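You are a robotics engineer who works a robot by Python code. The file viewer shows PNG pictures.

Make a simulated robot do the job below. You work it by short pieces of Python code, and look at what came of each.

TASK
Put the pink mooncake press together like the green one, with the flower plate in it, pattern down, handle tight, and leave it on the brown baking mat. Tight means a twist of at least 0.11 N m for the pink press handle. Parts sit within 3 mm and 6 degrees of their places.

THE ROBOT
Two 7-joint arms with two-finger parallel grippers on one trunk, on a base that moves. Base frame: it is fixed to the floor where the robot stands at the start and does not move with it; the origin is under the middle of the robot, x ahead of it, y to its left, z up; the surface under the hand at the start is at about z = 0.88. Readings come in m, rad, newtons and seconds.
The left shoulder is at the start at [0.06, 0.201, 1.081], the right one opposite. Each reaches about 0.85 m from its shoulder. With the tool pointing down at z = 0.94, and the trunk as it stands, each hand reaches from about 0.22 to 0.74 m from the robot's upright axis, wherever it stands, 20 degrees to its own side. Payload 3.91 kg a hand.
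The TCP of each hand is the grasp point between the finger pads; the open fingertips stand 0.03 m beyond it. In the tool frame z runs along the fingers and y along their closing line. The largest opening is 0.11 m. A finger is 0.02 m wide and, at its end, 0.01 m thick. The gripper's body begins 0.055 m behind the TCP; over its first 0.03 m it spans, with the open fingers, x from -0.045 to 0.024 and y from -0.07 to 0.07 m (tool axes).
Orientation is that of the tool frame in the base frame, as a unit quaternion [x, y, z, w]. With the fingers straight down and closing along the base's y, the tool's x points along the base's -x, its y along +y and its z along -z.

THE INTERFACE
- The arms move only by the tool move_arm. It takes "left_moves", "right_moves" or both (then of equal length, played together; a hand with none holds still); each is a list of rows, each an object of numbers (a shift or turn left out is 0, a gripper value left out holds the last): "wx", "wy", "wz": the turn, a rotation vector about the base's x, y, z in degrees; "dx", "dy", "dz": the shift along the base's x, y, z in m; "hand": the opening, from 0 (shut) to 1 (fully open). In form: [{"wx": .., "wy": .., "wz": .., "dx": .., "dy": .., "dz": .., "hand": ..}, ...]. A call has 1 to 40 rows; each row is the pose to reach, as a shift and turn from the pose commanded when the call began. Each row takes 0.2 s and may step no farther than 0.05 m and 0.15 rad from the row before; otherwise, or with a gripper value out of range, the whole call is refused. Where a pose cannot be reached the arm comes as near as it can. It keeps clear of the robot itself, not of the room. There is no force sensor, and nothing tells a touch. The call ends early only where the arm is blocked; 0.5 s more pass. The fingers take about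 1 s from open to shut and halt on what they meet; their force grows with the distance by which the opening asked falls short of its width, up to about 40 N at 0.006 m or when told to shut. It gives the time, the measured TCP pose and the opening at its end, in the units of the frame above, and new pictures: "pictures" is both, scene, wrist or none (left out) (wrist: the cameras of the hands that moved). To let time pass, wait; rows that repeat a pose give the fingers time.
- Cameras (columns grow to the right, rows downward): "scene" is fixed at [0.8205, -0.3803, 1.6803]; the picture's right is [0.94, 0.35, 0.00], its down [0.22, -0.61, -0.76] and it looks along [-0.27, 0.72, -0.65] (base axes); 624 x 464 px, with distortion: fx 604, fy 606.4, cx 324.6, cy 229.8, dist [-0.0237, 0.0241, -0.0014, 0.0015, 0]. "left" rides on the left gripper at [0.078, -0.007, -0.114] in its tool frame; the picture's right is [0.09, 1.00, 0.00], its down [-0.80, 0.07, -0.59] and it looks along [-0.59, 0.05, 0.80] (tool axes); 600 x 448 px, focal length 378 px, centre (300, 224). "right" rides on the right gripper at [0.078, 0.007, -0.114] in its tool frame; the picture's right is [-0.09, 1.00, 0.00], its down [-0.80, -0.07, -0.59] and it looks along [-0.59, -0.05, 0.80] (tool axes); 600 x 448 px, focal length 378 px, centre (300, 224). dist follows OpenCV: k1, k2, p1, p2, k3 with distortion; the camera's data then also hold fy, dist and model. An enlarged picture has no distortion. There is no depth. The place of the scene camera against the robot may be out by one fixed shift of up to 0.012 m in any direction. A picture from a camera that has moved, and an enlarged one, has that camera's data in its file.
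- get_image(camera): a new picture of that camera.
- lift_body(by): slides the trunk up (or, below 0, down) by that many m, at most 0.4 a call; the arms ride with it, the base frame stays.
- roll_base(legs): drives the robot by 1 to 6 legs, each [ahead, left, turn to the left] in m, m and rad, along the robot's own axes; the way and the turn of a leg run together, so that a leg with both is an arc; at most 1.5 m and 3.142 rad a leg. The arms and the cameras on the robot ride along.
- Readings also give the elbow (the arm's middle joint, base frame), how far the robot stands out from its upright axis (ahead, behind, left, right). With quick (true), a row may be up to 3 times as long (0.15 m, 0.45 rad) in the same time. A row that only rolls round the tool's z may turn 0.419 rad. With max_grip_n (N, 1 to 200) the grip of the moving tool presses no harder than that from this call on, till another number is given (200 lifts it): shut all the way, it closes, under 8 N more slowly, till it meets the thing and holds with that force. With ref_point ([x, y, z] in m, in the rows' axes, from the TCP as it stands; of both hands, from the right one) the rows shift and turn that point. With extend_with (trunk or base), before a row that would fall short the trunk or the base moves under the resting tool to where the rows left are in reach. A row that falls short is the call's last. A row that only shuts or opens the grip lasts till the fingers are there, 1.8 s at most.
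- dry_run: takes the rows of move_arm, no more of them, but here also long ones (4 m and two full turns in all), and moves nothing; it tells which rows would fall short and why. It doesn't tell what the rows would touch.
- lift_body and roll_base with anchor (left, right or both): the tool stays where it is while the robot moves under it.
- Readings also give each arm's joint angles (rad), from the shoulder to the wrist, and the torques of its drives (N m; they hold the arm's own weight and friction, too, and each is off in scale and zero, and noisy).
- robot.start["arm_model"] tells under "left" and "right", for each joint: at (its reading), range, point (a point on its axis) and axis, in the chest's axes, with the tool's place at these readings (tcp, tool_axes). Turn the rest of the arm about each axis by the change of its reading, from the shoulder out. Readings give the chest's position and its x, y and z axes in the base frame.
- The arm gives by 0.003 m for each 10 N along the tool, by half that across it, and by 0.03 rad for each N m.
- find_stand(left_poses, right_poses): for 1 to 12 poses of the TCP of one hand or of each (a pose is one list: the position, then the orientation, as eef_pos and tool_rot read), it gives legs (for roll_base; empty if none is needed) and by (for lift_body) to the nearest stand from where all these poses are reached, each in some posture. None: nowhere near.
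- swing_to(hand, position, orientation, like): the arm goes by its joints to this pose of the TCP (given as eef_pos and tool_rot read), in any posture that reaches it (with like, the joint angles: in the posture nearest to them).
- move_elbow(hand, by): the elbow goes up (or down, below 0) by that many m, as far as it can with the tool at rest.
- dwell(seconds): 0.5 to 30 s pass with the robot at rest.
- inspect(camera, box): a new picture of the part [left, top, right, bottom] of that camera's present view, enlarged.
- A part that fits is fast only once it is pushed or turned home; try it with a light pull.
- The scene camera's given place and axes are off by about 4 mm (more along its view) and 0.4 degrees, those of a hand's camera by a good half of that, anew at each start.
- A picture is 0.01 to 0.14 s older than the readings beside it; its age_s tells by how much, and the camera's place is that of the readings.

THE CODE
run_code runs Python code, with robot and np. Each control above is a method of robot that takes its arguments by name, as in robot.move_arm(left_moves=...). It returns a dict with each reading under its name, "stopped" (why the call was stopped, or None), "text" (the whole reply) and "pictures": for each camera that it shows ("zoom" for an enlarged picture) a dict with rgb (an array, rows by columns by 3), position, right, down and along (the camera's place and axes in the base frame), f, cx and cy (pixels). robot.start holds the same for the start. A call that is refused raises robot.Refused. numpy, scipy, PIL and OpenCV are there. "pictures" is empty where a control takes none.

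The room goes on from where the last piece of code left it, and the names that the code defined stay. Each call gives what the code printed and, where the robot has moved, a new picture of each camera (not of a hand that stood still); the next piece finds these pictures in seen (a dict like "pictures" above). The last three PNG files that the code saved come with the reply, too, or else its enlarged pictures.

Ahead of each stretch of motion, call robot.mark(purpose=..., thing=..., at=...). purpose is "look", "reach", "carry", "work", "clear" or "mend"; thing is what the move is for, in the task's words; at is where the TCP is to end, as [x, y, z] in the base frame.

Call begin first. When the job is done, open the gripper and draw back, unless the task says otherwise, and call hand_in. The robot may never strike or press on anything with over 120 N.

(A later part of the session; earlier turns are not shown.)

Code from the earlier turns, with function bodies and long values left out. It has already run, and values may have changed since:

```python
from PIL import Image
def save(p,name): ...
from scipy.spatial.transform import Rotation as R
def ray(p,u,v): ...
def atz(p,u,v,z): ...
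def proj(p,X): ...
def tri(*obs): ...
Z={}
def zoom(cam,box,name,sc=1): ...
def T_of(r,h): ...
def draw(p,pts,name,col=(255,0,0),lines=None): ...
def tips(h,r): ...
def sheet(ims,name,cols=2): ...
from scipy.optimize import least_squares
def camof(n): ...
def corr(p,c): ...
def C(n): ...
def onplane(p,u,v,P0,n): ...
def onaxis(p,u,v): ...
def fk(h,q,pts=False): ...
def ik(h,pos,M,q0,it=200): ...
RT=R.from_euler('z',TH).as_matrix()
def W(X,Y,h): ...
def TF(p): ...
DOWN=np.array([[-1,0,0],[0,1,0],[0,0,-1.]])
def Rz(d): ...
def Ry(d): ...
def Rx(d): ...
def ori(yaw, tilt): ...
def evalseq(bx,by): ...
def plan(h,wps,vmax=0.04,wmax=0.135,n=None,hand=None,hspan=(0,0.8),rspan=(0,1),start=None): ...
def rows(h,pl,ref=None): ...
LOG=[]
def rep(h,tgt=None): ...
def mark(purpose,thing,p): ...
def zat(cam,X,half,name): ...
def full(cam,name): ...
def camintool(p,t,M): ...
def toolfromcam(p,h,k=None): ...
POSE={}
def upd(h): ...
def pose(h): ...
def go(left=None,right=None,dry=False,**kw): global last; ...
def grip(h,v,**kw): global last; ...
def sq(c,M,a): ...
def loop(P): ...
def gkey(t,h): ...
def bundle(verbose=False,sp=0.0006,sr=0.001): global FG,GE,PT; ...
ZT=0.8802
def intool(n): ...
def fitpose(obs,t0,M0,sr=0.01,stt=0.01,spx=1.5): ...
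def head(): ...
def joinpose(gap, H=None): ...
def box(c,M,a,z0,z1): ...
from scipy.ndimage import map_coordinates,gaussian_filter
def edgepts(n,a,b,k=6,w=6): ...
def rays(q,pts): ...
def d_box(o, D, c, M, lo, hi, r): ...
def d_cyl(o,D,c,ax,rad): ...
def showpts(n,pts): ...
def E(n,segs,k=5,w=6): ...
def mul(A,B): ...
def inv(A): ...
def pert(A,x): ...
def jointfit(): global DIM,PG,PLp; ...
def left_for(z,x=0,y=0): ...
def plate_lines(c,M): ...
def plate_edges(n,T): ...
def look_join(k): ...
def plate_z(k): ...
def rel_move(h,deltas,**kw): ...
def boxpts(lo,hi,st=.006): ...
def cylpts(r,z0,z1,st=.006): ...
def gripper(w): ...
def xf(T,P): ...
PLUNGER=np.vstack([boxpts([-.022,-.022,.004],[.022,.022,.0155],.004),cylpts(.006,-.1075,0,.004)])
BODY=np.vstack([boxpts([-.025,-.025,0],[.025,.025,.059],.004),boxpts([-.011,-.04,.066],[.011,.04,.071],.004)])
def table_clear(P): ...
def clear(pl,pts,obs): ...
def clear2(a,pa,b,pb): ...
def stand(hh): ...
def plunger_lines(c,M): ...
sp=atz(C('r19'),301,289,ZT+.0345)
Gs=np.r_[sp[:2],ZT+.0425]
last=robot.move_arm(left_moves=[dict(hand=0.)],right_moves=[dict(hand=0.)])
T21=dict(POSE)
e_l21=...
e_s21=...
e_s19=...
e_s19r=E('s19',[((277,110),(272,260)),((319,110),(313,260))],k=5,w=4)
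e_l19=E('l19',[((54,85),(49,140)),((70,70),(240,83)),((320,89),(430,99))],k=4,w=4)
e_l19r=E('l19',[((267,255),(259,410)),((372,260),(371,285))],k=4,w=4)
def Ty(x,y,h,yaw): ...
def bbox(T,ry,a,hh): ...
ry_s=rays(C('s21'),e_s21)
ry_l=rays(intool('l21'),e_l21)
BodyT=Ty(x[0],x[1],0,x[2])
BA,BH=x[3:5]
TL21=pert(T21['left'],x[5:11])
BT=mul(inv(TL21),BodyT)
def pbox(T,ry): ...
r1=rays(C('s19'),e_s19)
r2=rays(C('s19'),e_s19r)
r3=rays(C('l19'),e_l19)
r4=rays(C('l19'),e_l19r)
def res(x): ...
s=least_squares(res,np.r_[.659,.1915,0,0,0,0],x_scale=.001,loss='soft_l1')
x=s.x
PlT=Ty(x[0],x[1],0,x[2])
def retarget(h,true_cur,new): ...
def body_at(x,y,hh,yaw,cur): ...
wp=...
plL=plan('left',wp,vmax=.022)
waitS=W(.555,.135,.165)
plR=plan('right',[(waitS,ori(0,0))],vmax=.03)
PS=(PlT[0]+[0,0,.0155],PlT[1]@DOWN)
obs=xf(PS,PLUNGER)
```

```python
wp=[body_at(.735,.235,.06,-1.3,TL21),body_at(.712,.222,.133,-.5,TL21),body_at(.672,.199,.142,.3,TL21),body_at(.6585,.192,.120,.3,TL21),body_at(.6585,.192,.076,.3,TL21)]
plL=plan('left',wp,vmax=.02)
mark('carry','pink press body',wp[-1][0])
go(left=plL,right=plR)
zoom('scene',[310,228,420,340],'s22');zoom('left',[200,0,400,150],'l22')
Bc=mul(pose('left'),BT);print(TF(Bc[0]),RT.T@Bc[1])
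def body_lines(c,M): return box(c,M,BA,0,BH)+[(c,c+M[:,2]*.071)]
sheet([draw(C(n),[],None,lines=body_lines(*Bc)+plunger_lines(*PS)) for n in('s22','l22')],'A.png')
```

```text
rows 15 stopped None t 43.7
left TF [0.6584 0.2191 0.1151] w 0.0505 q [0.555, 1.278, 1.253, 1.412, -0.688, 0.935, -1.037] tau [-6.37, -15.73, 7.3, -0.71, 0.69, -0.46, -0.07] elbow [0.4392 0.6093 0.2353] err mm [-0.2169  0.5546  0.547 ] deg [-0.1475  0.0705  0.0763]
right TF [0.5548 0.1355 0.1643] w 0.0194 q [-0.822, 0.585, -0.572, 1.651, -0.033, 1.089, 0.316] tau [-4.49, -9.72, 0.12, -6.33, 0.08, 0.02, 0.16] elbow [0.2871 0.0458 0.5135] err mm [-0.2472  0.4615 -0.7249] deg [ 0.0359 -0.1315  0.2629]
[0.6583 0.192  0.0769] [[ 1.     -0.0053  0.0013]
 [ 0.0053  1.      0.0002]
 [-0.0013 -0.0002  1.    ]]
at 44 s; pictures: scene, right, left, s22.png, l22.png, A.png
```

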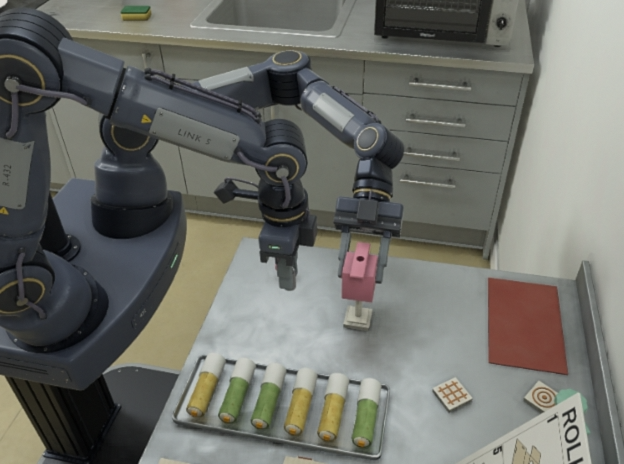

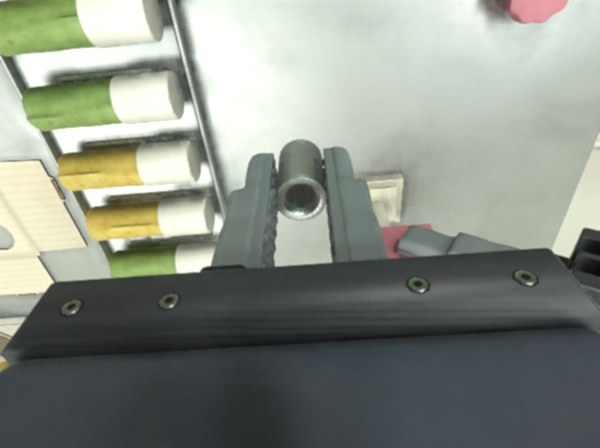

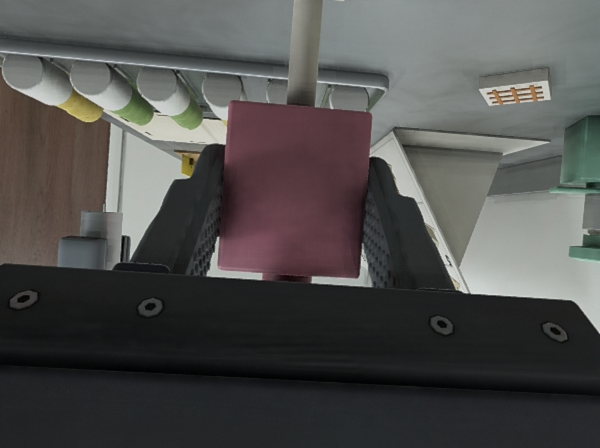

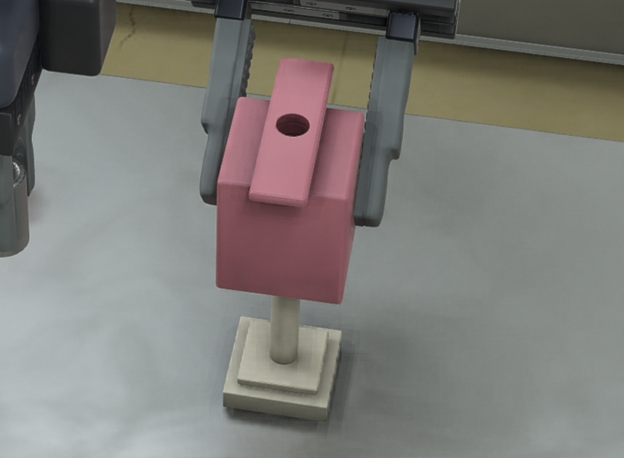

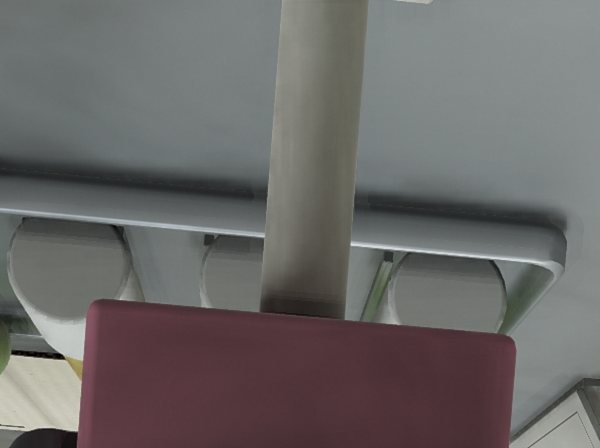

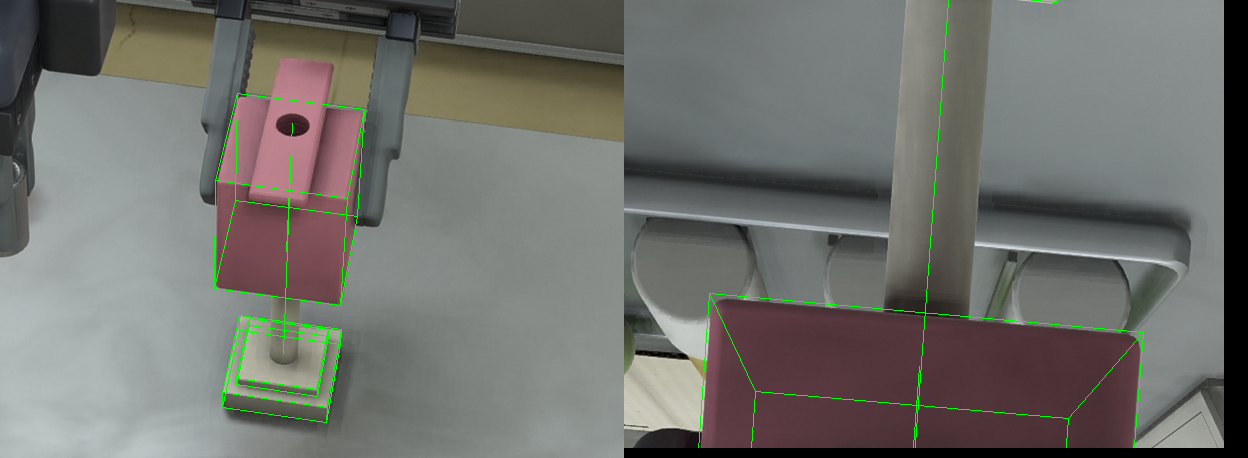

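```python
p,M=pose('left');tg=p+RT@np.array([.0003,0,-.058])
mark('carry','pink press body',tg)
go(left=plan('left',[(tg,M)],vmax=.008))
zoom('scene',[310,245,420,340],'s23');zoom('left',[200,30,400,180],'l23')
Bc=mul(pose('left'),BT);print(TF(Bc[0]))
sheet([draw(C(n),[],None,lines=body_lines(*Bc)+plunger_lines(*PS)) for n in('s23','l23')],'A.png')
```

```text
rows 9 stopped None t 45.8
left TF [0.6571 0.2185 0.0583] w 0.0505 q [0.579, 1.365, 1.189, 1.415, -0.723, 0.873, -1.108] tau [-6.39, -15.34, 7.18, -0.67, 0.62, -0.36, -0.12] elbow [0.4387 0.6114 0.2031] err mm [-1.6109 -0.5999  1.181 ] deg [ 0.0113 -0.0668 -0.0006]
[0.657  0.1914 0.02  ]
at 46 s; pictures: scene, left, s23.png, l23.png, A.png
```

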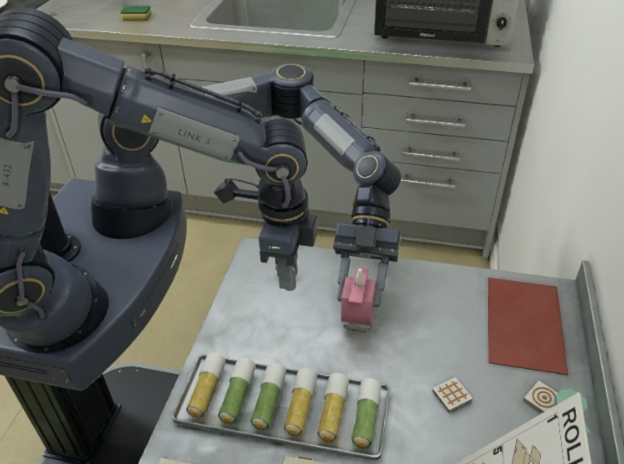

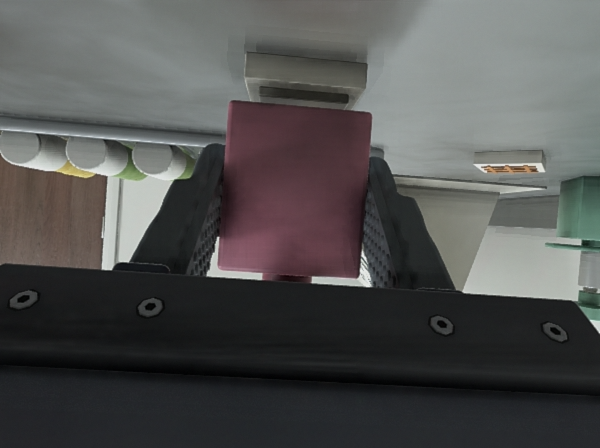

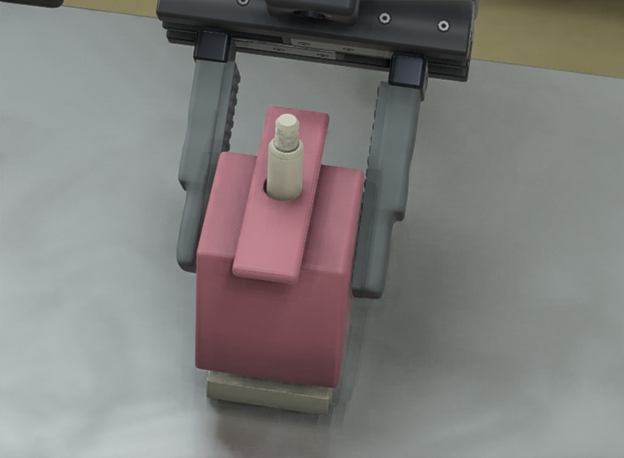

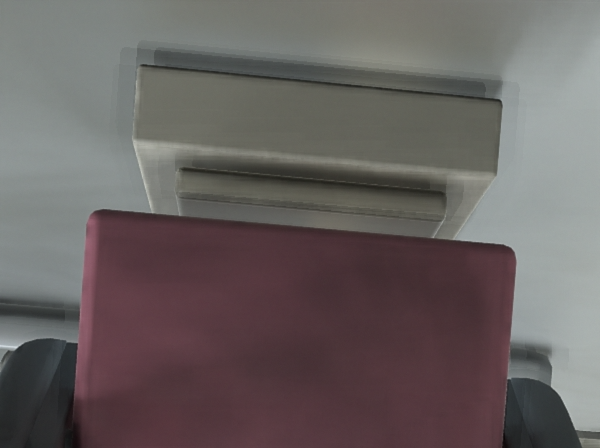

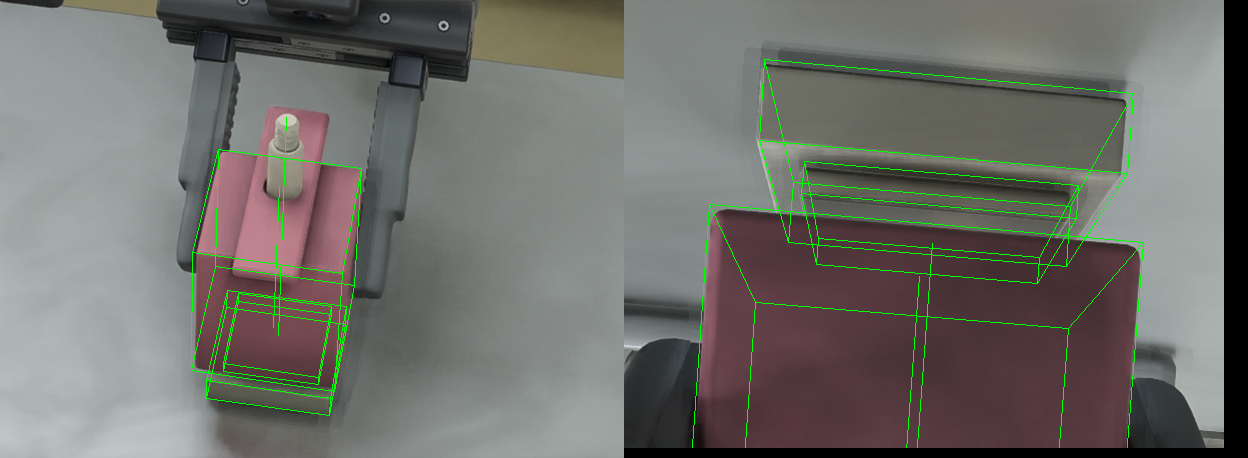

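```python
e_sb=E('s23',[((196,285),(195,360)),((210,372),(325,386)),((350,305),(339,378)),((228,152),(250,155)),((328,165),(355,168)),((363,180),(361,200))],k=4,w=4)
e_sp=E('s23',[((215,398),(320,412)),((207,376),(206,392)),((330,392),(329,406))],k=4,w=3)
e_lp=E('l23',[((155,65),(485,98)),((137,75),(133,130)),((502,110),(498,165)),((137,155),(149,205)),((488,188),(458,232))],k=4,w=4)
sheet([showpts('s23',e_sb+e_sp),showpts('l23',e_lp)],'A.png')
r1=rays(C('s23'),e_sb);r2=rays(C('s23'),e_sp);r3=rays(intool('l23'),e_lp);Tl0=pose('left')
def res(x):
    Tl=pert(Tl0,x[:6]);T=Ty(x[6],x[7],0,x[8])
    return np.r_[bbox(mul(Tl,BT),r1,BA,BH)/.0002,pbox(T,r2)/.0002,pbox(mul(inv(Tl),T),r3)/.0001,x[:3]/.001,x[3:6]/.002,(x[6:8]-[.6585,.192])/.0005,(x[8]-.005)/.01]
s=least_squares(res,np.r_[np.zeros(6),.6585,.192,.005],x_scale=.001,loss='soft_l1');x=s.x;print(x*1000,s.cost)
TLc=pert(Tl0,x[:6]);PlT2=Ty(x[6],x[7],0,x[8]);Tr=mul(inv(PlT2),mul(TLc,BT));print(Tr[0]*1000,np.degrees(R.from_matrix(Tr[1]).as_rotvec()))
```

```text
[  0.5921   0.7102  -0.2151   0.8496   0.2582   0.8303 658.3822 192.1624
  -6.199 ] 53.619435479265675
[-0.636  -0.1474 19.7877] [0.0486 0.0166 0.7081]
at 46 s; pictures: A.png
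```

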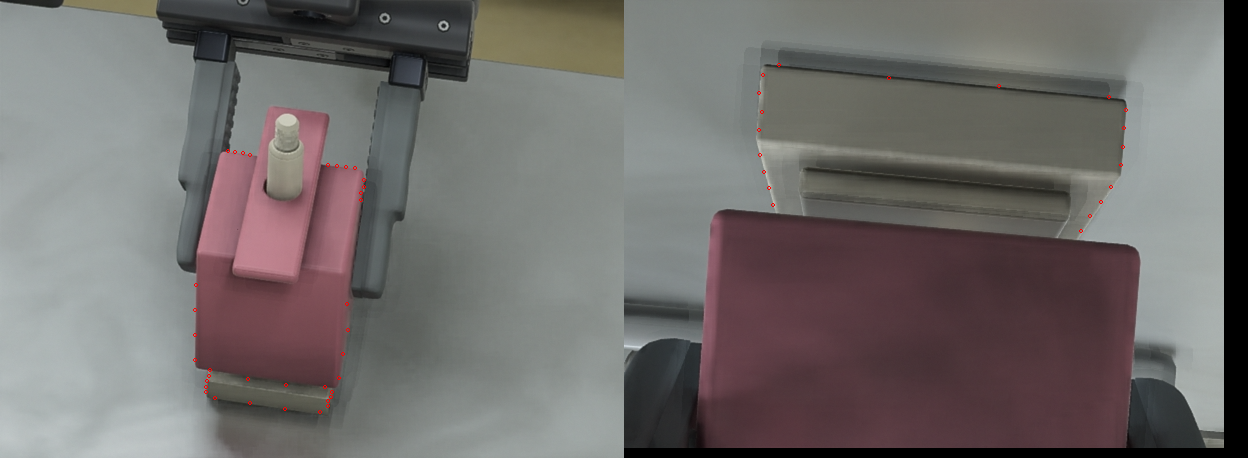

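```python
bx,by=TF(PlT2[0])[:2]
w1=body_at(bx+.0001,by,.0155,-.1,TLc);w2=body_at(bx+.0001,by,-.0002,-.1,TLc)
mark('carry','pink press body',w2[0])
go(left=plan('left',[w1,w2],vmax=.005))
zoom('scene',[310,245,420,340],'s24');zoom('left',[200,60,400,210],'l24')
Bc=mul(pose('left'),BT);print(TF(Bc[0]))
sheet([draw(C(n),[],None,lines=body_lines(*Ty(bx,by,0,0))) for n in('s24','l24')],'A.png')
```

```text
rows 6 stopped None t 47.5
left TF [0.6577 0.2159 0.0388] w 0.0505 q [0.592, 1.421, 1.187, 1.403, -0.763, 0.864, -1.127] tau [-5.89, -14.95, 5.69, -0.06, 0.2, 0.07, -0.04] elbow [0.4415 0.6117 0.188 ] err mm [-0.2925 -2.6844  0.5652] deg [-0.1402  0.0229  0.5103]
[0.6577 0.1887 0.0007]
at 47 s; pictures: scene, left, s24.png, l24.png, A.png
```

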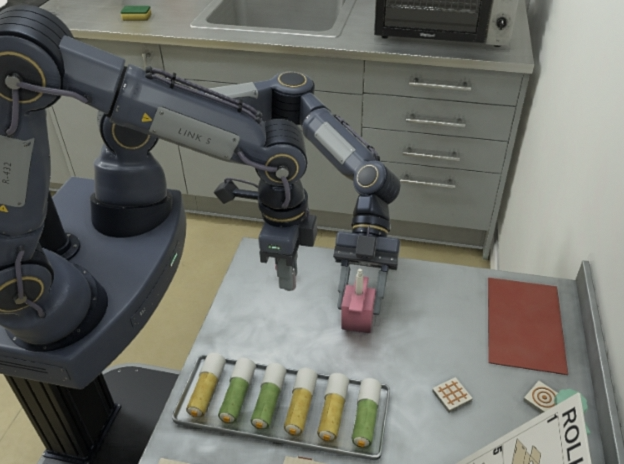

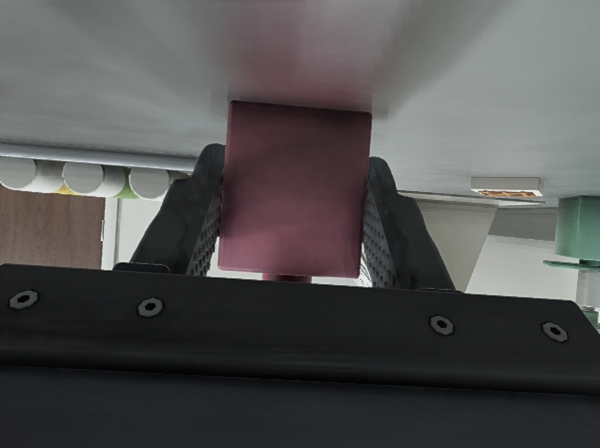

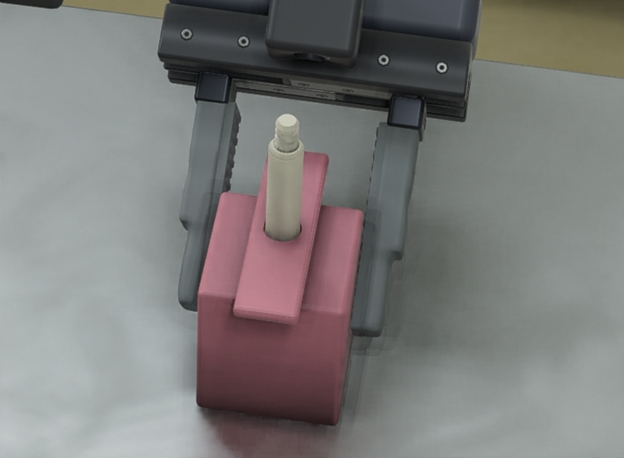

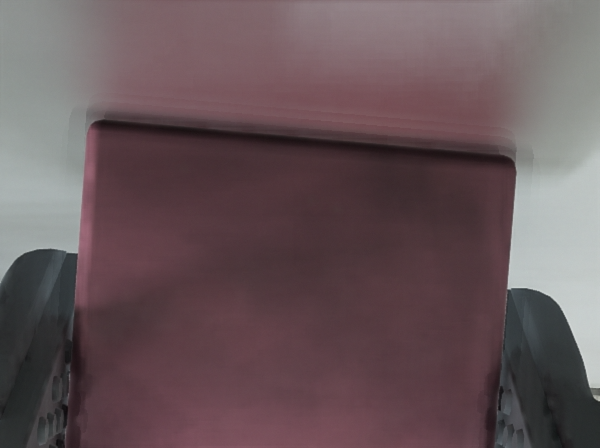

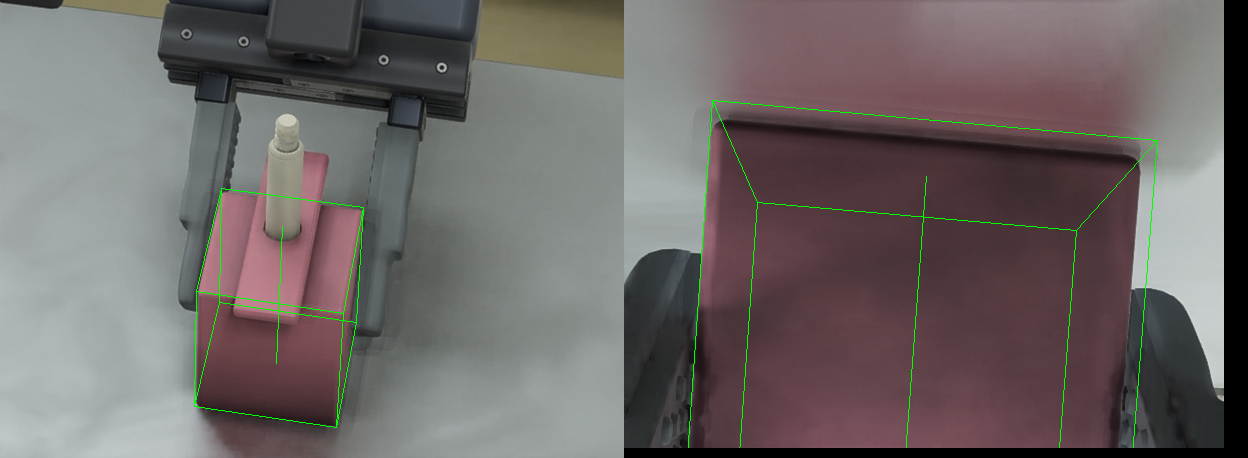

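```python
zoom('right',[250,130,350,230],'r24')
q=intool('r21');st_=onplane(q,304,308.5,[0,0,.0083],np.array([0,0,1.]));print(st_)
SL=np.array([st_[0],0,.0428])
TIP=W(.6584,.1922,.123)
Ms=ori(0,0);tg=TIP+[0,0,.004]-Ms@SL
plR=plan('right',[(tg+RT@np.array([-.035,-.019,.008]),Ms),(tg,Ms)],vmax=.025)
print(clear(plR,gripper(.02),xf(pose('left'),gripper(.05))))
mark('carry','sleeve',tg)
go(right=plR)
zoom('scene',[325,235,395,310],'s25');zoom('right',[240,90,360,230],'r25')
t,M=pose('right')
def circ(c,M,r,n=24): return loop([c+M@np.array([r*np.cos(a),r*np.sin(a),0]) for a in np.linspace(0,2*np.pi,n,endpoint=False)])
Ls=circ(t+M@SL,M,.0102)+circ(t+M@(SL-[0,0,.0345]),M,.0102)+circ(TIP,RT,.003)+circ(TIP-[0,0,.012],RT,.006)+circ(W(.6584,.1922,.071),RT,.0065)
sheet([draw(C(n),[],None,lines=Ls) for n in('s25','r25')]+[Image.fromarray(Z[n]['rgb']) for n in('r21','r24')],'A.png')
```

```text
[-0.0007  0.      0.0083]
(array([0.102, 0.09 , 0.075, 0.062, 0.053, 0.044, 0.04 ]), np.float64(0.1362))
rows 7 stopped None t 49.2
right TF [0.6607 0.1927 0.1701] w 0.0194 q [-0.675, 0.909, -0.494, 1.103, 0.052, 1.309, 0.312] tau [-5.83, -14.99, -0.02, -6.75, 0.05, 0.03, 0.23] elbow [0.3666 0.1004 0.4549] err mm [3.0511 0.5241 0.3443] deg [-0.0681 -0.0262 -0.2221]
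at 49 s; pictures: scene, right, s25.png, r25.png, A.png
```

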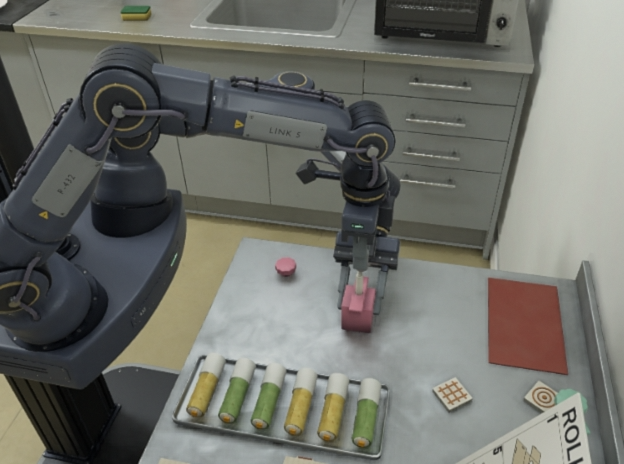

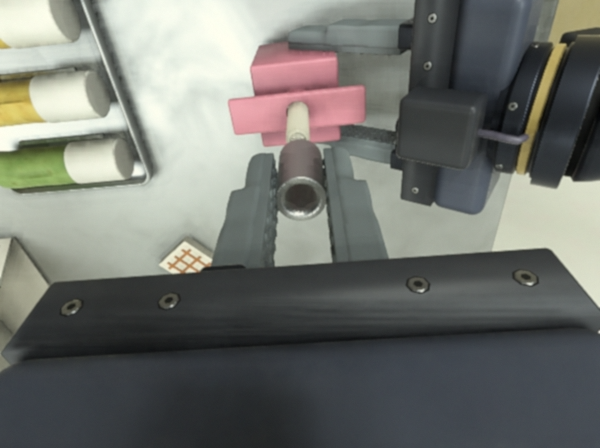

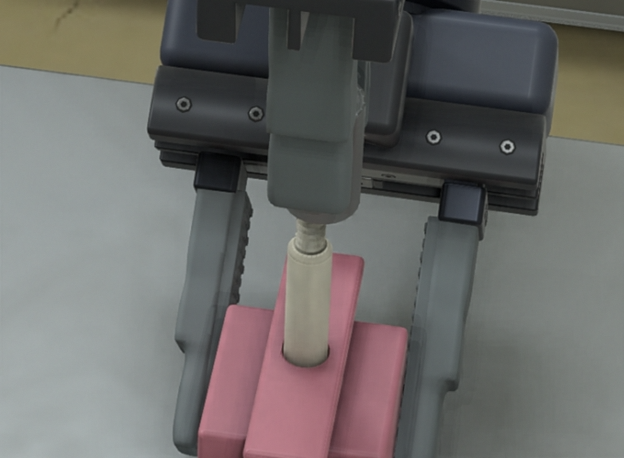

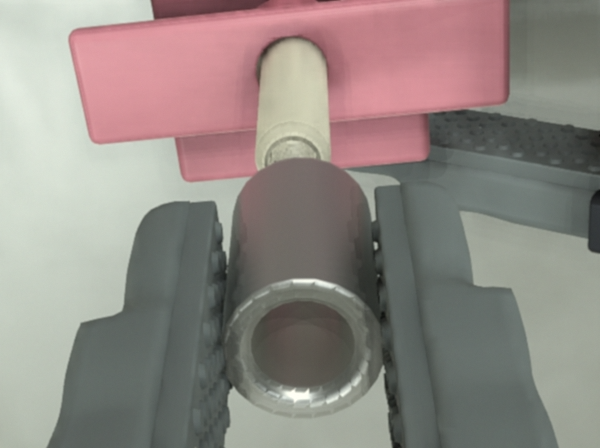

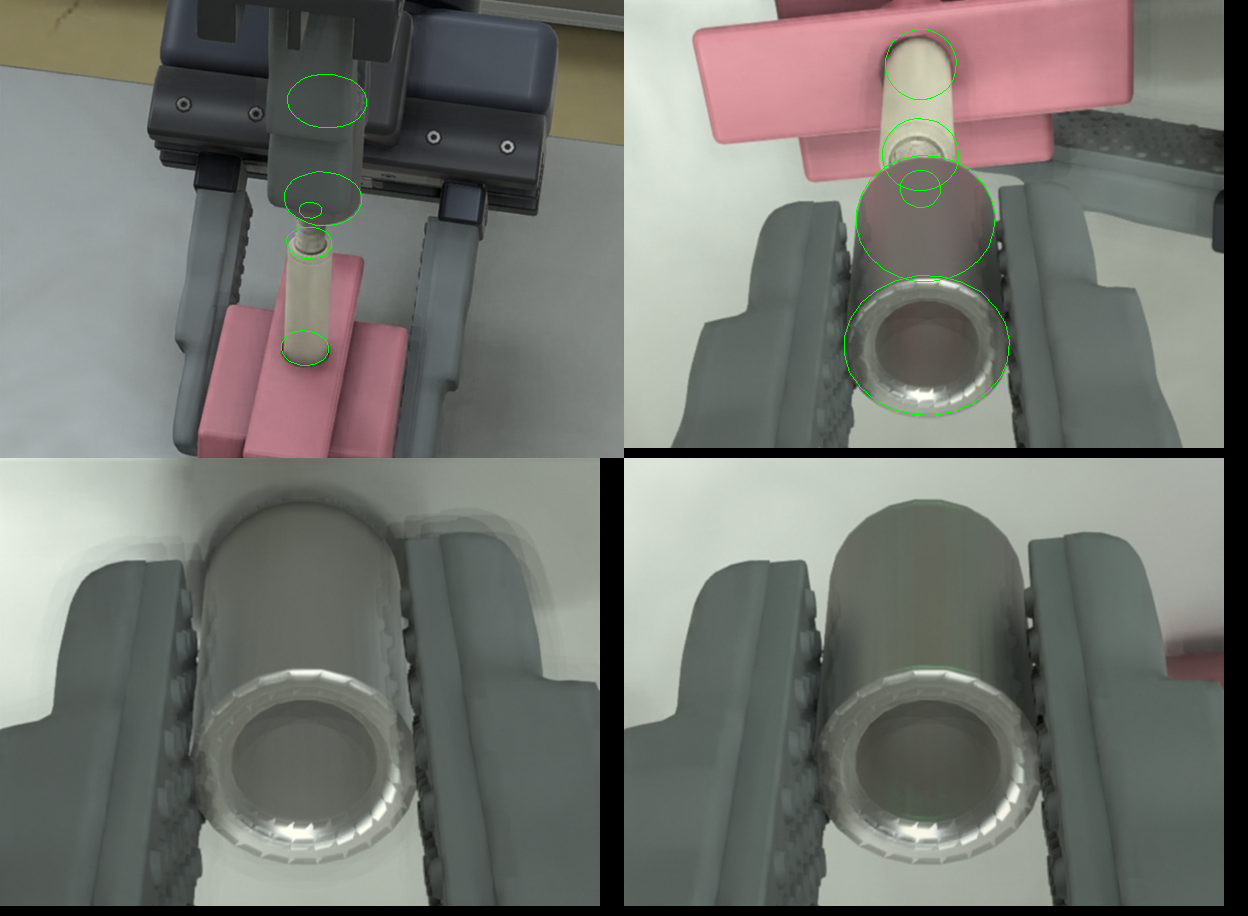

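```python
p,M=pose('right');c=RT@np.array([-.0022,-.0009,0])
tg=p+c+[0,0,-(.1273-.0716)]
mark('carry','sleeve',tg)
go(right=plan('right',[(p+c+[0,0,-.005],M),(tg,M)],vmax=.008))
zoom('scene',[325,245,395,320],'s26');zoom('right',[230,100,370,240],'r26');rep('left')
sheet([Image.fromarray(Z[n]['rgb']) for n in('s26','r26')],'A.png')
```

```text
rows 9 stopped None t 51.4
right TF [0.6571 0.1912 0.1147] w 0.0194 q [-0.651, 0.955, -0.478, 1.204, 0.059, 1.159, 0.305] tau [-6.04, -15.33, -0.31, -6.67, 0.02, 0.12, 0.2] elbow [0.3787 0.105  0.4449] err mm [-1.3943 -0.6594  0.2294] deg [-0.1011  0.0615  0.1537]
left TF [0.6577 0.2159 0.0388] w 0.0505 q [0.592, 1.419, 1.187, 1.405, -0.763, 0.864, -1.126] tau [-5.66, -14.78, 5.49, -0.31, 0.19, -0.07, -0.04] elbow [0.441  0.613  0.1885]
at 51 s; pictures: scene, right, s26.png, r26.png, A.png
```

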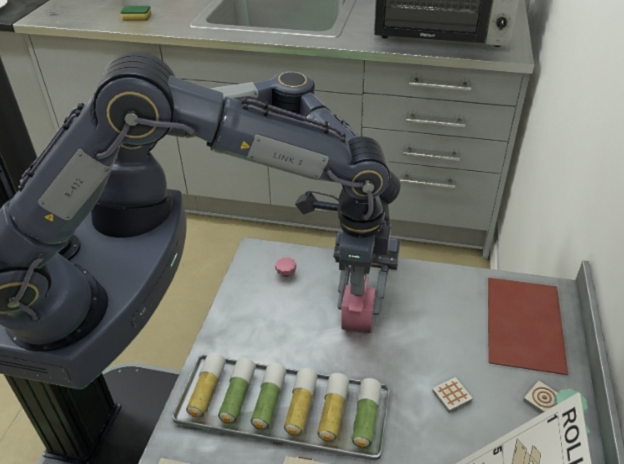

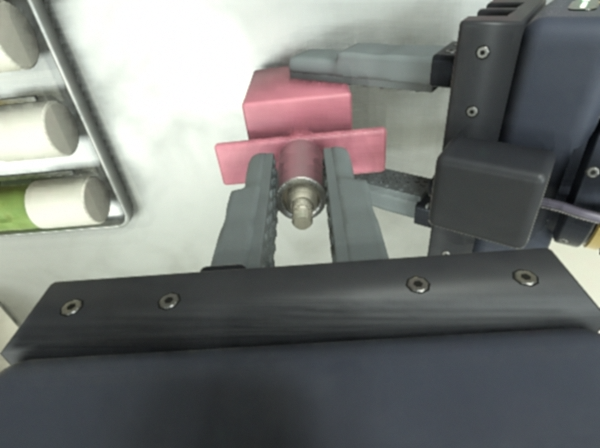

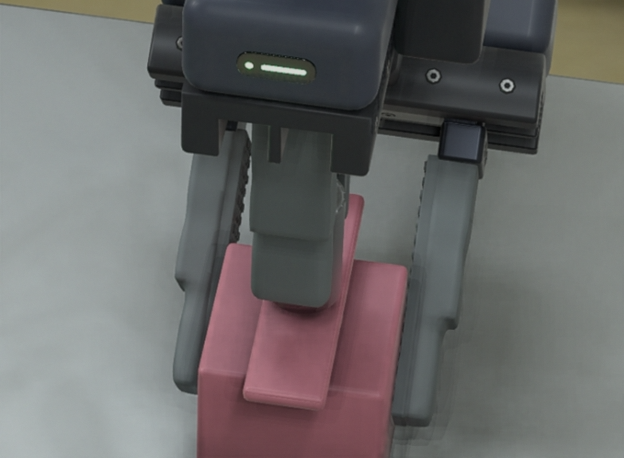

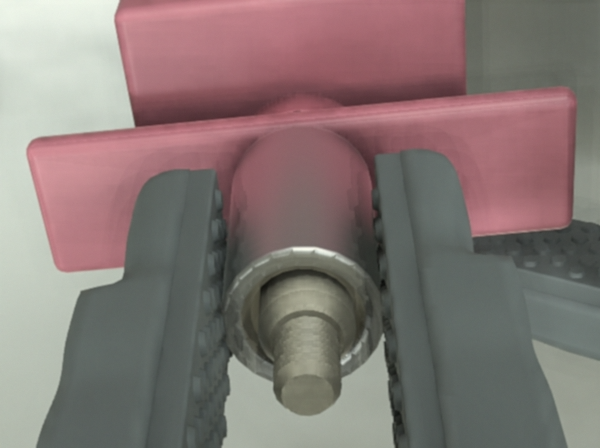

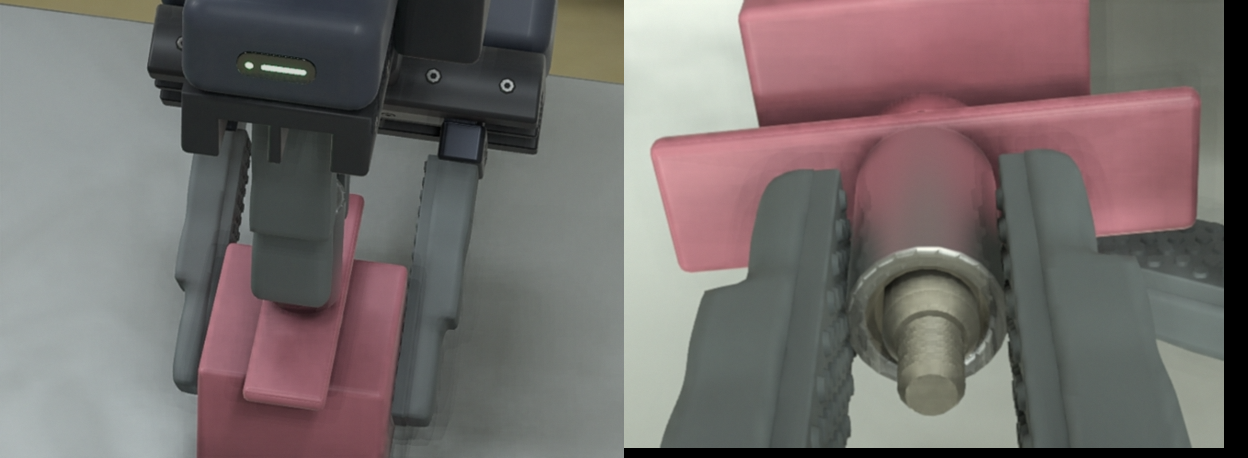

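```python
kc=PT['knob'];lk=C('l_knob')
P=np.array([TF(atz(lk,*uv,kc[2]-.001)) for uv in[(145,262),(177,343),(262,388),(345,386),(420,335),(448,250)]])-TF(kc)
ang=np.degrees(np.arctan2(P[:,1],P[:,0]));print(np.hypot(P[:,0],P[:,1]),ang,np.degrees(np.angle(np.exp(1j*np.radians(ang*10)).mean()))/10,TF(kc))
lobe=np.degrees(np.angle(np.exp(1j*np.radians(ang*10)).mean()))/10
# closing line (yaw+90) must point at a valley (lobe+18)
cands=[(lobe+18-90+36*k) for k in range(2,9)];print(cands)
Lg=np.vstack([xf(pose('left'),gripper(.05)),xf(Ty(.6584,.1922,0,0),BODY),cylpts(.01,0,.123)+W(.6584,.1922,0)])
for y in cands: print(round(y),clear([(np.r_[kc[:2],ZT+hh],ori(y,0)) for hh in(.042,.08,.12)],gripper(.056),Lg)[0])
```

```text
[0.0201 0.0208 0.0202 0.0202 0.0199 0.0199] [-91.4013 -55.8071 -18.584   13.6277  50.5526  88.6264] 15.842545966306613 [0.5068 0.2824 0.0229]
[np.float64(15.842545966306616), np.float64(51.842545966306616), np.float64(87.84254596630662), np.float64(123.84254596630662), np.float64(159.8425459663066), np.float64(195.8425459663066), np.float64(231.8425459663066)]
16 [0.034 0.04  0.063]
52 [0.015 0.034 0.042]
88 [0.014 0.024 0.039]
124 [0.013 0.028 0.041]
160 [0.035 0.057 0.061]
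196 [0.025 0.046 0.063]
232 [0.015 0.034 0.042]
at 51 s; pictures: none, as the robot has not moved
```

```python
p,M=pose('right');KY=159.8;Mk=ori(KY,0);preK=np.r_[kc[:2],ZT+.07]
plR=plan('right',[(p+[0,0,.055],ori(12,0)),(W(.58,.225,.165),ori(75,0)),(W(.515,.275,.115),ori(140,0)),(preK,Mk)],vmax=.03,wmax=.145,hand=.52,hspan=(.2,.6))
plR=[(a,b,max(c,.28)) for a,b,c in plR]
print(len(plR),clear(plR,gripper(.045),Lg))
go(right=plR,dry=True)
```

```text
22 (array([0.011, 0.012, 0.02 , 0.02 , 0.017, 0.016, 0.015, 0.016, 0.026,
       0.036, 0.036, 0.038, 0.028, 0.02 , 0.022, 0.026, 0.029, 0.037,
       0.044, 0.052, 0.054, 0.054]), np.float64(0.04))
22 every row is in reach
at 51 s; pictures: scene
```

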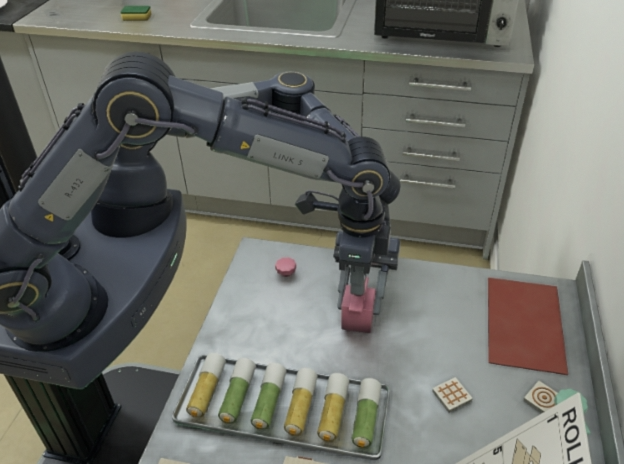

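```python
mark('clear','sleeve',p+[0,0,.06])
go(right=[(p,M,.28)])
p,M=pose('right')
plR=plan('right',[(p+[0,0,.06],ori(12,0)),(W(.57,.213,.172),ori(75,0)),(W(.511,.272,.118),ori(140,0)),(preK,Mk)],vmax=.03,wmax=.145,hand=.52,hspan=(.2,.6))
print(clear(plR,gripper(.045),Lg))
mark('reach','pink press handle',preK)
go(right=plR)
p_=zat('right',kc,80,'r27');zoom('scene',[325,250,395,320],'s27')
Kl=[kc+RT@np.array([.02*np.cos(a),.02*np.sin(a),0]) for a in np.radians(lobe+36*np.arange(10))]
sheet([draw(p_,Kl+[kc],None),draw(C('s27'),[],None,lines=circ(TIP,RT,.003)+circ(W(.6584,.1922,.1055),RT,.0102))],'A.png')
```

```text
rows 1 stopped None t 52.1
right TF [0.6579 0.1908 0.1142] w 0.0304 q [-0.651, 0.955, -0.478, 1.201, 0.058, 1.162, 0.305] tau [-5.95, -15.73, -0.12, -6.32, 0.04, 0.01, 0.17] elbow [0.3809 0.1058 0.4453] err mm [ 0.777  -0.3958 -0.4782] deg [ 0.0294 -0.0188 -0.0232]
(array([0.011, 0.011, 0.024, 0.024, 0.022, 0.021, 0.021, 0.023, 0.032,
       0.044, 0.052, 0.052, 0.042, 0.035, 0.034, 0.034, 0.037, 0.041,
       0.047, 0.053, 0.054, 0.054]), np.float64(0.04))
rows 22 stopped None t 56.9
right TF [0.5052 0.283  0.0713] w 0.0565 q [-0.586, 0.838, 0.138, 1.653, -0.464, 0.946, -1.777] tau [-4.43, -13.22, 3.07, -5.15, -0.08, -0.06, 0.19] elbow [0.3698 0.0671 0.4617] err mm [-1.6027  0.6121  1.2732] deg [-0.1812  0.144   0.1153]
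at 57 s; pictures: scene, right, s27.png, A.png
```

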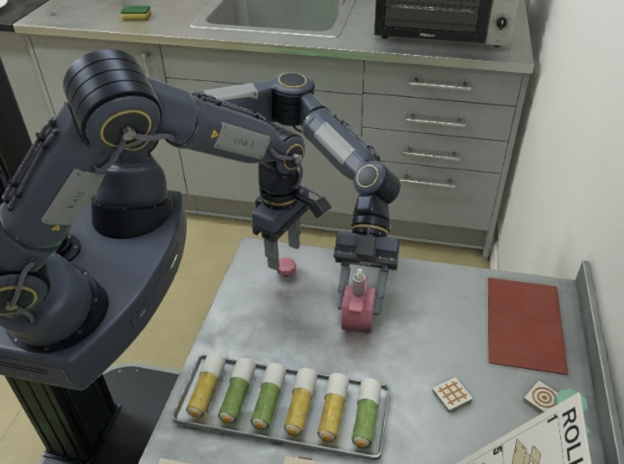

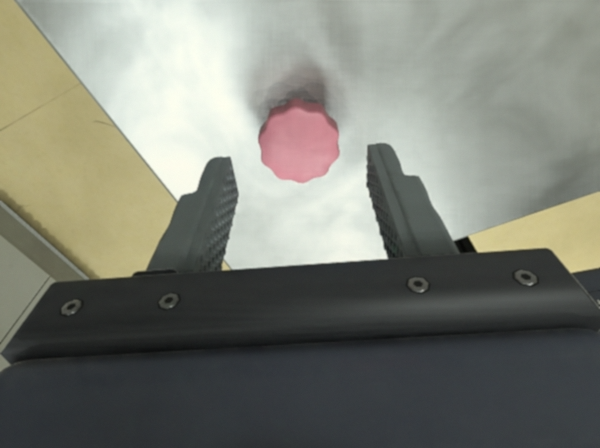

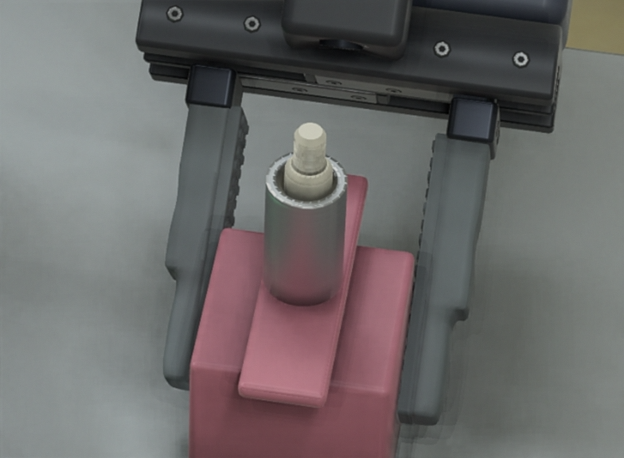

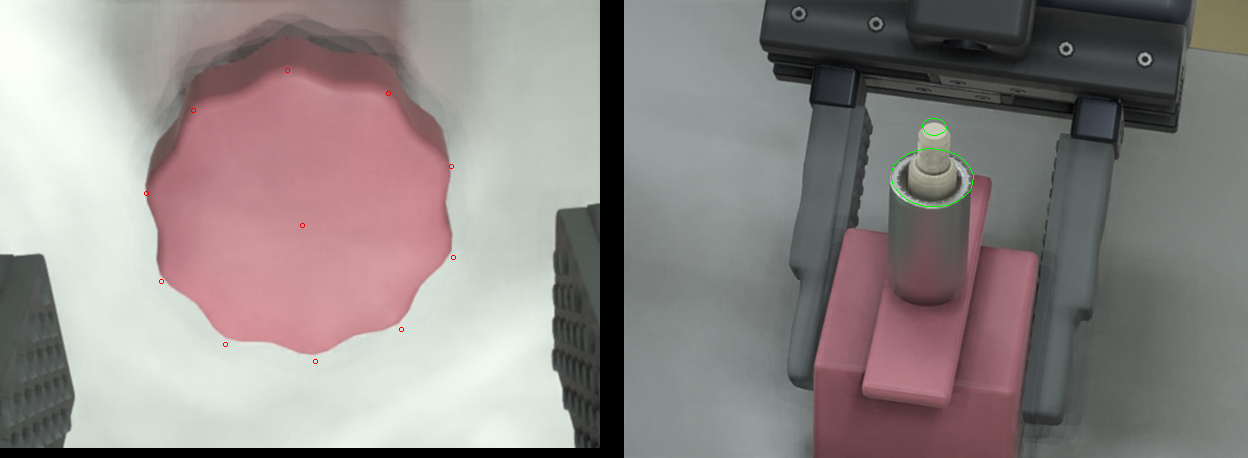

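```python
def knobfit(n,pts,z):
    q=intool(n);P=np.array([onplane(q,*uv,[0,0,z],np.array([0,0,1.]))[:2] for uv in pts])
    a=np.arctan2(*(P-P.mean(0)*0).T[::-1]);k=np.round((a-a[0])/np.radians(36))
    f=lambda x:np.ravel(P-x[:2]-x[2]*np.stack([np.cos(x[3]+k*np.radians(36)),np.sin(x[3]+k*np.radians(36))],1))
    s=least_squares(f,[0,0,.02,a[0]]);print('centre mm',s.x[:2]*1000,'R',s.x[2]*1000,'phase',(np.degrees(s.x[3])+18)%36-18,'rms',np.sqrt((s.fun**2).mean())*1000);return s.x
p,M=pose('right')
x=knobfit('r27',[(146,193),(161,272),(228,337),(314,354),(400,322),(452,248),(449,165)],p[2]-(ZT+.0225))
cw=p+M@np.array([x[0],x[1],p[2]-(ZT+.0225)]);print(TF(cw))
Gk=np.r_[cw[:2],ZT+.0405]
mark('reach','pink press handle',Gk)
go(right=plan('right',[(Gk,Mk)],vmax=.012))
zoom('right',[220,110,380,230],'r28')
```

```text
centre mm [ 2.3794 -0.2419] R 19.665780916844216 phase -0.2068398974220429 rms 0.3023031074042098
[0.5073 0.2823 0.0225]
rows 5 stopped None t 58.2
right TF [0.5067 0.2819 0.0401] w 0.0565 q [-0.578, 0.899, 0.12, 1.667, -0.49, 0.871, -1.759] tau [-4.56, -13.8, 2.34, -4.42, -0.05, -0.07, 0.19] elbow [0.3824 0.0773 0.4492] err mm [-0.6864 -0.3513 -0.3768] deg [-0.2069  0.1156  0.1165]
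at 58 s; pictures: scene, right, r28.png
```

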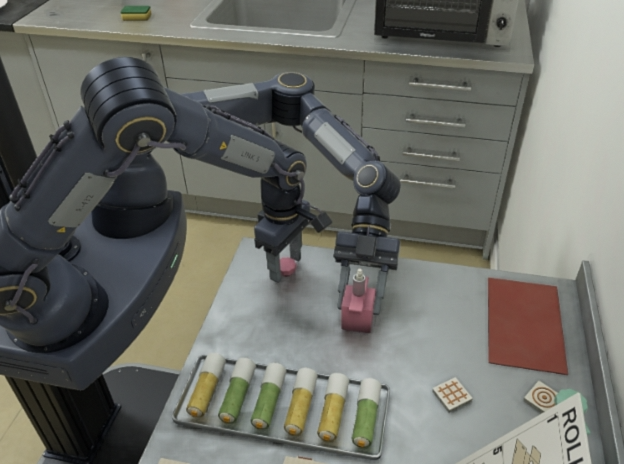

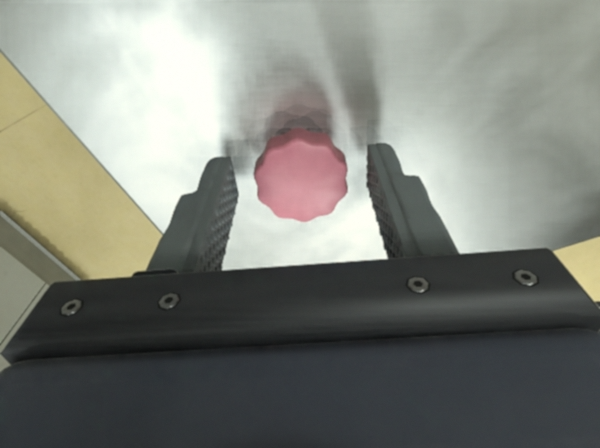

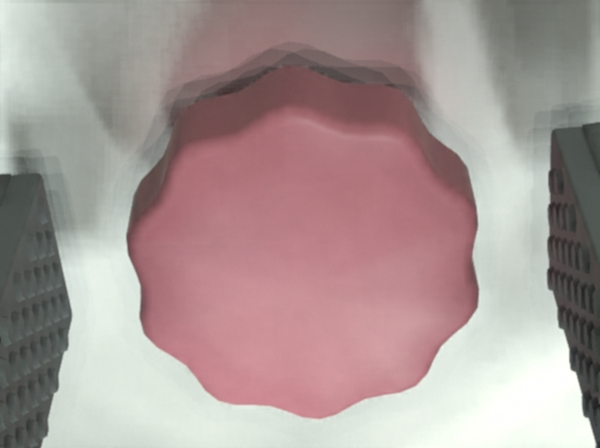

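```python
def knob_outline(n,x0,zt,show=None):
    # outline of the top face's far half, by radial edge search
    q=intool(n);im=Z[n]['rgb'].astype(float);red=im[...,0]-im[...,1];pts=[];angs=np.radians(np.arange(84,277,3))
    for a in angs:
        r=np.arange(.015,.025,.00005);X=np.stack([x0[0]+r*np.cos(a),x0[1]+r*np.sin(a),np.full_like(r,zt)],1);uv=proj(q,X)
        v=map_coordinates(red,[uv[:,1],uv[:,0]],order=1,mode='nearest');g=-np.gradient(gaussian_filter(v,2));pts.append(X[g.argmax(),:2])
    P=np.array(pts)
    def f(x):
        d=P-x[:2];a=np.arctan2(d[:,1],d[:,0]);return (np.hypot(*d.T)-x[2]-x[3]*np.cos(10*(a-x[4])))*1e4
    s=least_squares(f,[x0[0],x0[1],.0194,.0006,0],x_scale=[.001]*4+[.1],loss='soft_l1');x=s.x
    print('centre mm',x[:2]*1000,'R',x[2]*1000,'amp',x[3]*1000,'phase',(np.degrees(x[4])+(18 if x[3]<0 else 0)+18)%36-18,'rms mm',np.sqrt((s.fun**2).mean())/10)
    if show: showpts(n,proj(q,np.c_[P,np.full(len(P),zt)])).save(show)
    return x
knob_outline('r27',[.002,0],.0713-.0225)
for z in(.017,.018,.019):knob_outline('r28',[0,0],z,'A.png')
```

```text
centre mm [ 2.5179 -0.3764] R 19.030347856873345 amp 0.7037175078269158 phase 0.052316660207676335 rms mm 0.04722354999304683
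centre mm [1.1938 0.3859] R 18.91746581028811 amp 0.6973939222941183 phase 0.02259280528120655 rms mm 0.05449491046912197
centre mm [0.6048 0.3395] R 19.053331762494135 amp 0.7069863969096478 phase 0.04243282526646652 rms mm 0.053037115456381324
centre mm [0.0192 0.2916] R 19.18870776880478 amp 0.7172207121978802 phase 0.049731483929054576 rms mm 0.0595373406002773
at 58 s; pictures: A.png
```

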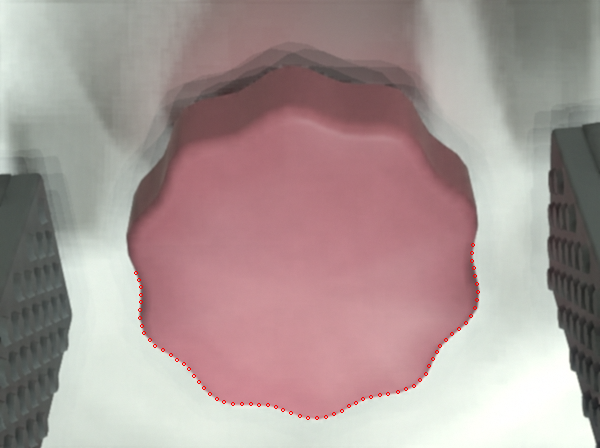

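```python
grip('right',0,max_grip_n=8)
zoom('right',[220,110,380,230],'r29');KX=knob_outline('r29',[0,0],.0183,'A.png');T29=pose('right')
# green press heights (left camera, seen side-on)
g=C('l11g');gs=C('s_green')
o,d1=ray(gs,171,215);o,d2=ray(gs,378,258);dm=(d1+d2)/2
gk=tri((g,67,143),(gs,274.5,222))[0];print('green top approx',TF(gk))
n_=gk-g['position'];n_[2]=0;n_/=np.linalg.norm(n_)
for nm,uv in[('knob top',(67,190)),('rim under',(116,190)),('stem bottom',(157,165)),('sleeve top',(175,170)),('bar top',(297,170)),('body top',(335,240)),('body bottom',(535,245))]:print(nm,TF(onplane(g,*uv,gk,n_))[2])
```

```text
stopped None 60.3
right TF [0.5061 0.2835 0.0417] w 0.0367 q [-0.592, 0.894, 0.098, 1.674, -0.478, 0.853, -1.768] tau [-5.24, -14.47, 2.2, -4.57, -0.09, -0.06, 0.22] elbow [0.3793 0.0805 0.4508]
centre mm [-0.3969 -0.1147] R 19.009975422810346 amp 0.6933973517768602 phase 0.031364819359811946 rms mm 0.13106147018284534
green top approx [ 0.9633 -0.0077  0.1365]
knob top 0.13733762751473344
rim under 0.12305419772117265
stem bottom 0.11107268361709677
sleeve top 0.10575622084297898
bar top 0.06940916876943903
body top 0.05782612609799842
body bottom -0.0035793557210022087
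at 60 s; pictures: scene, right, r29.png, A.png
```

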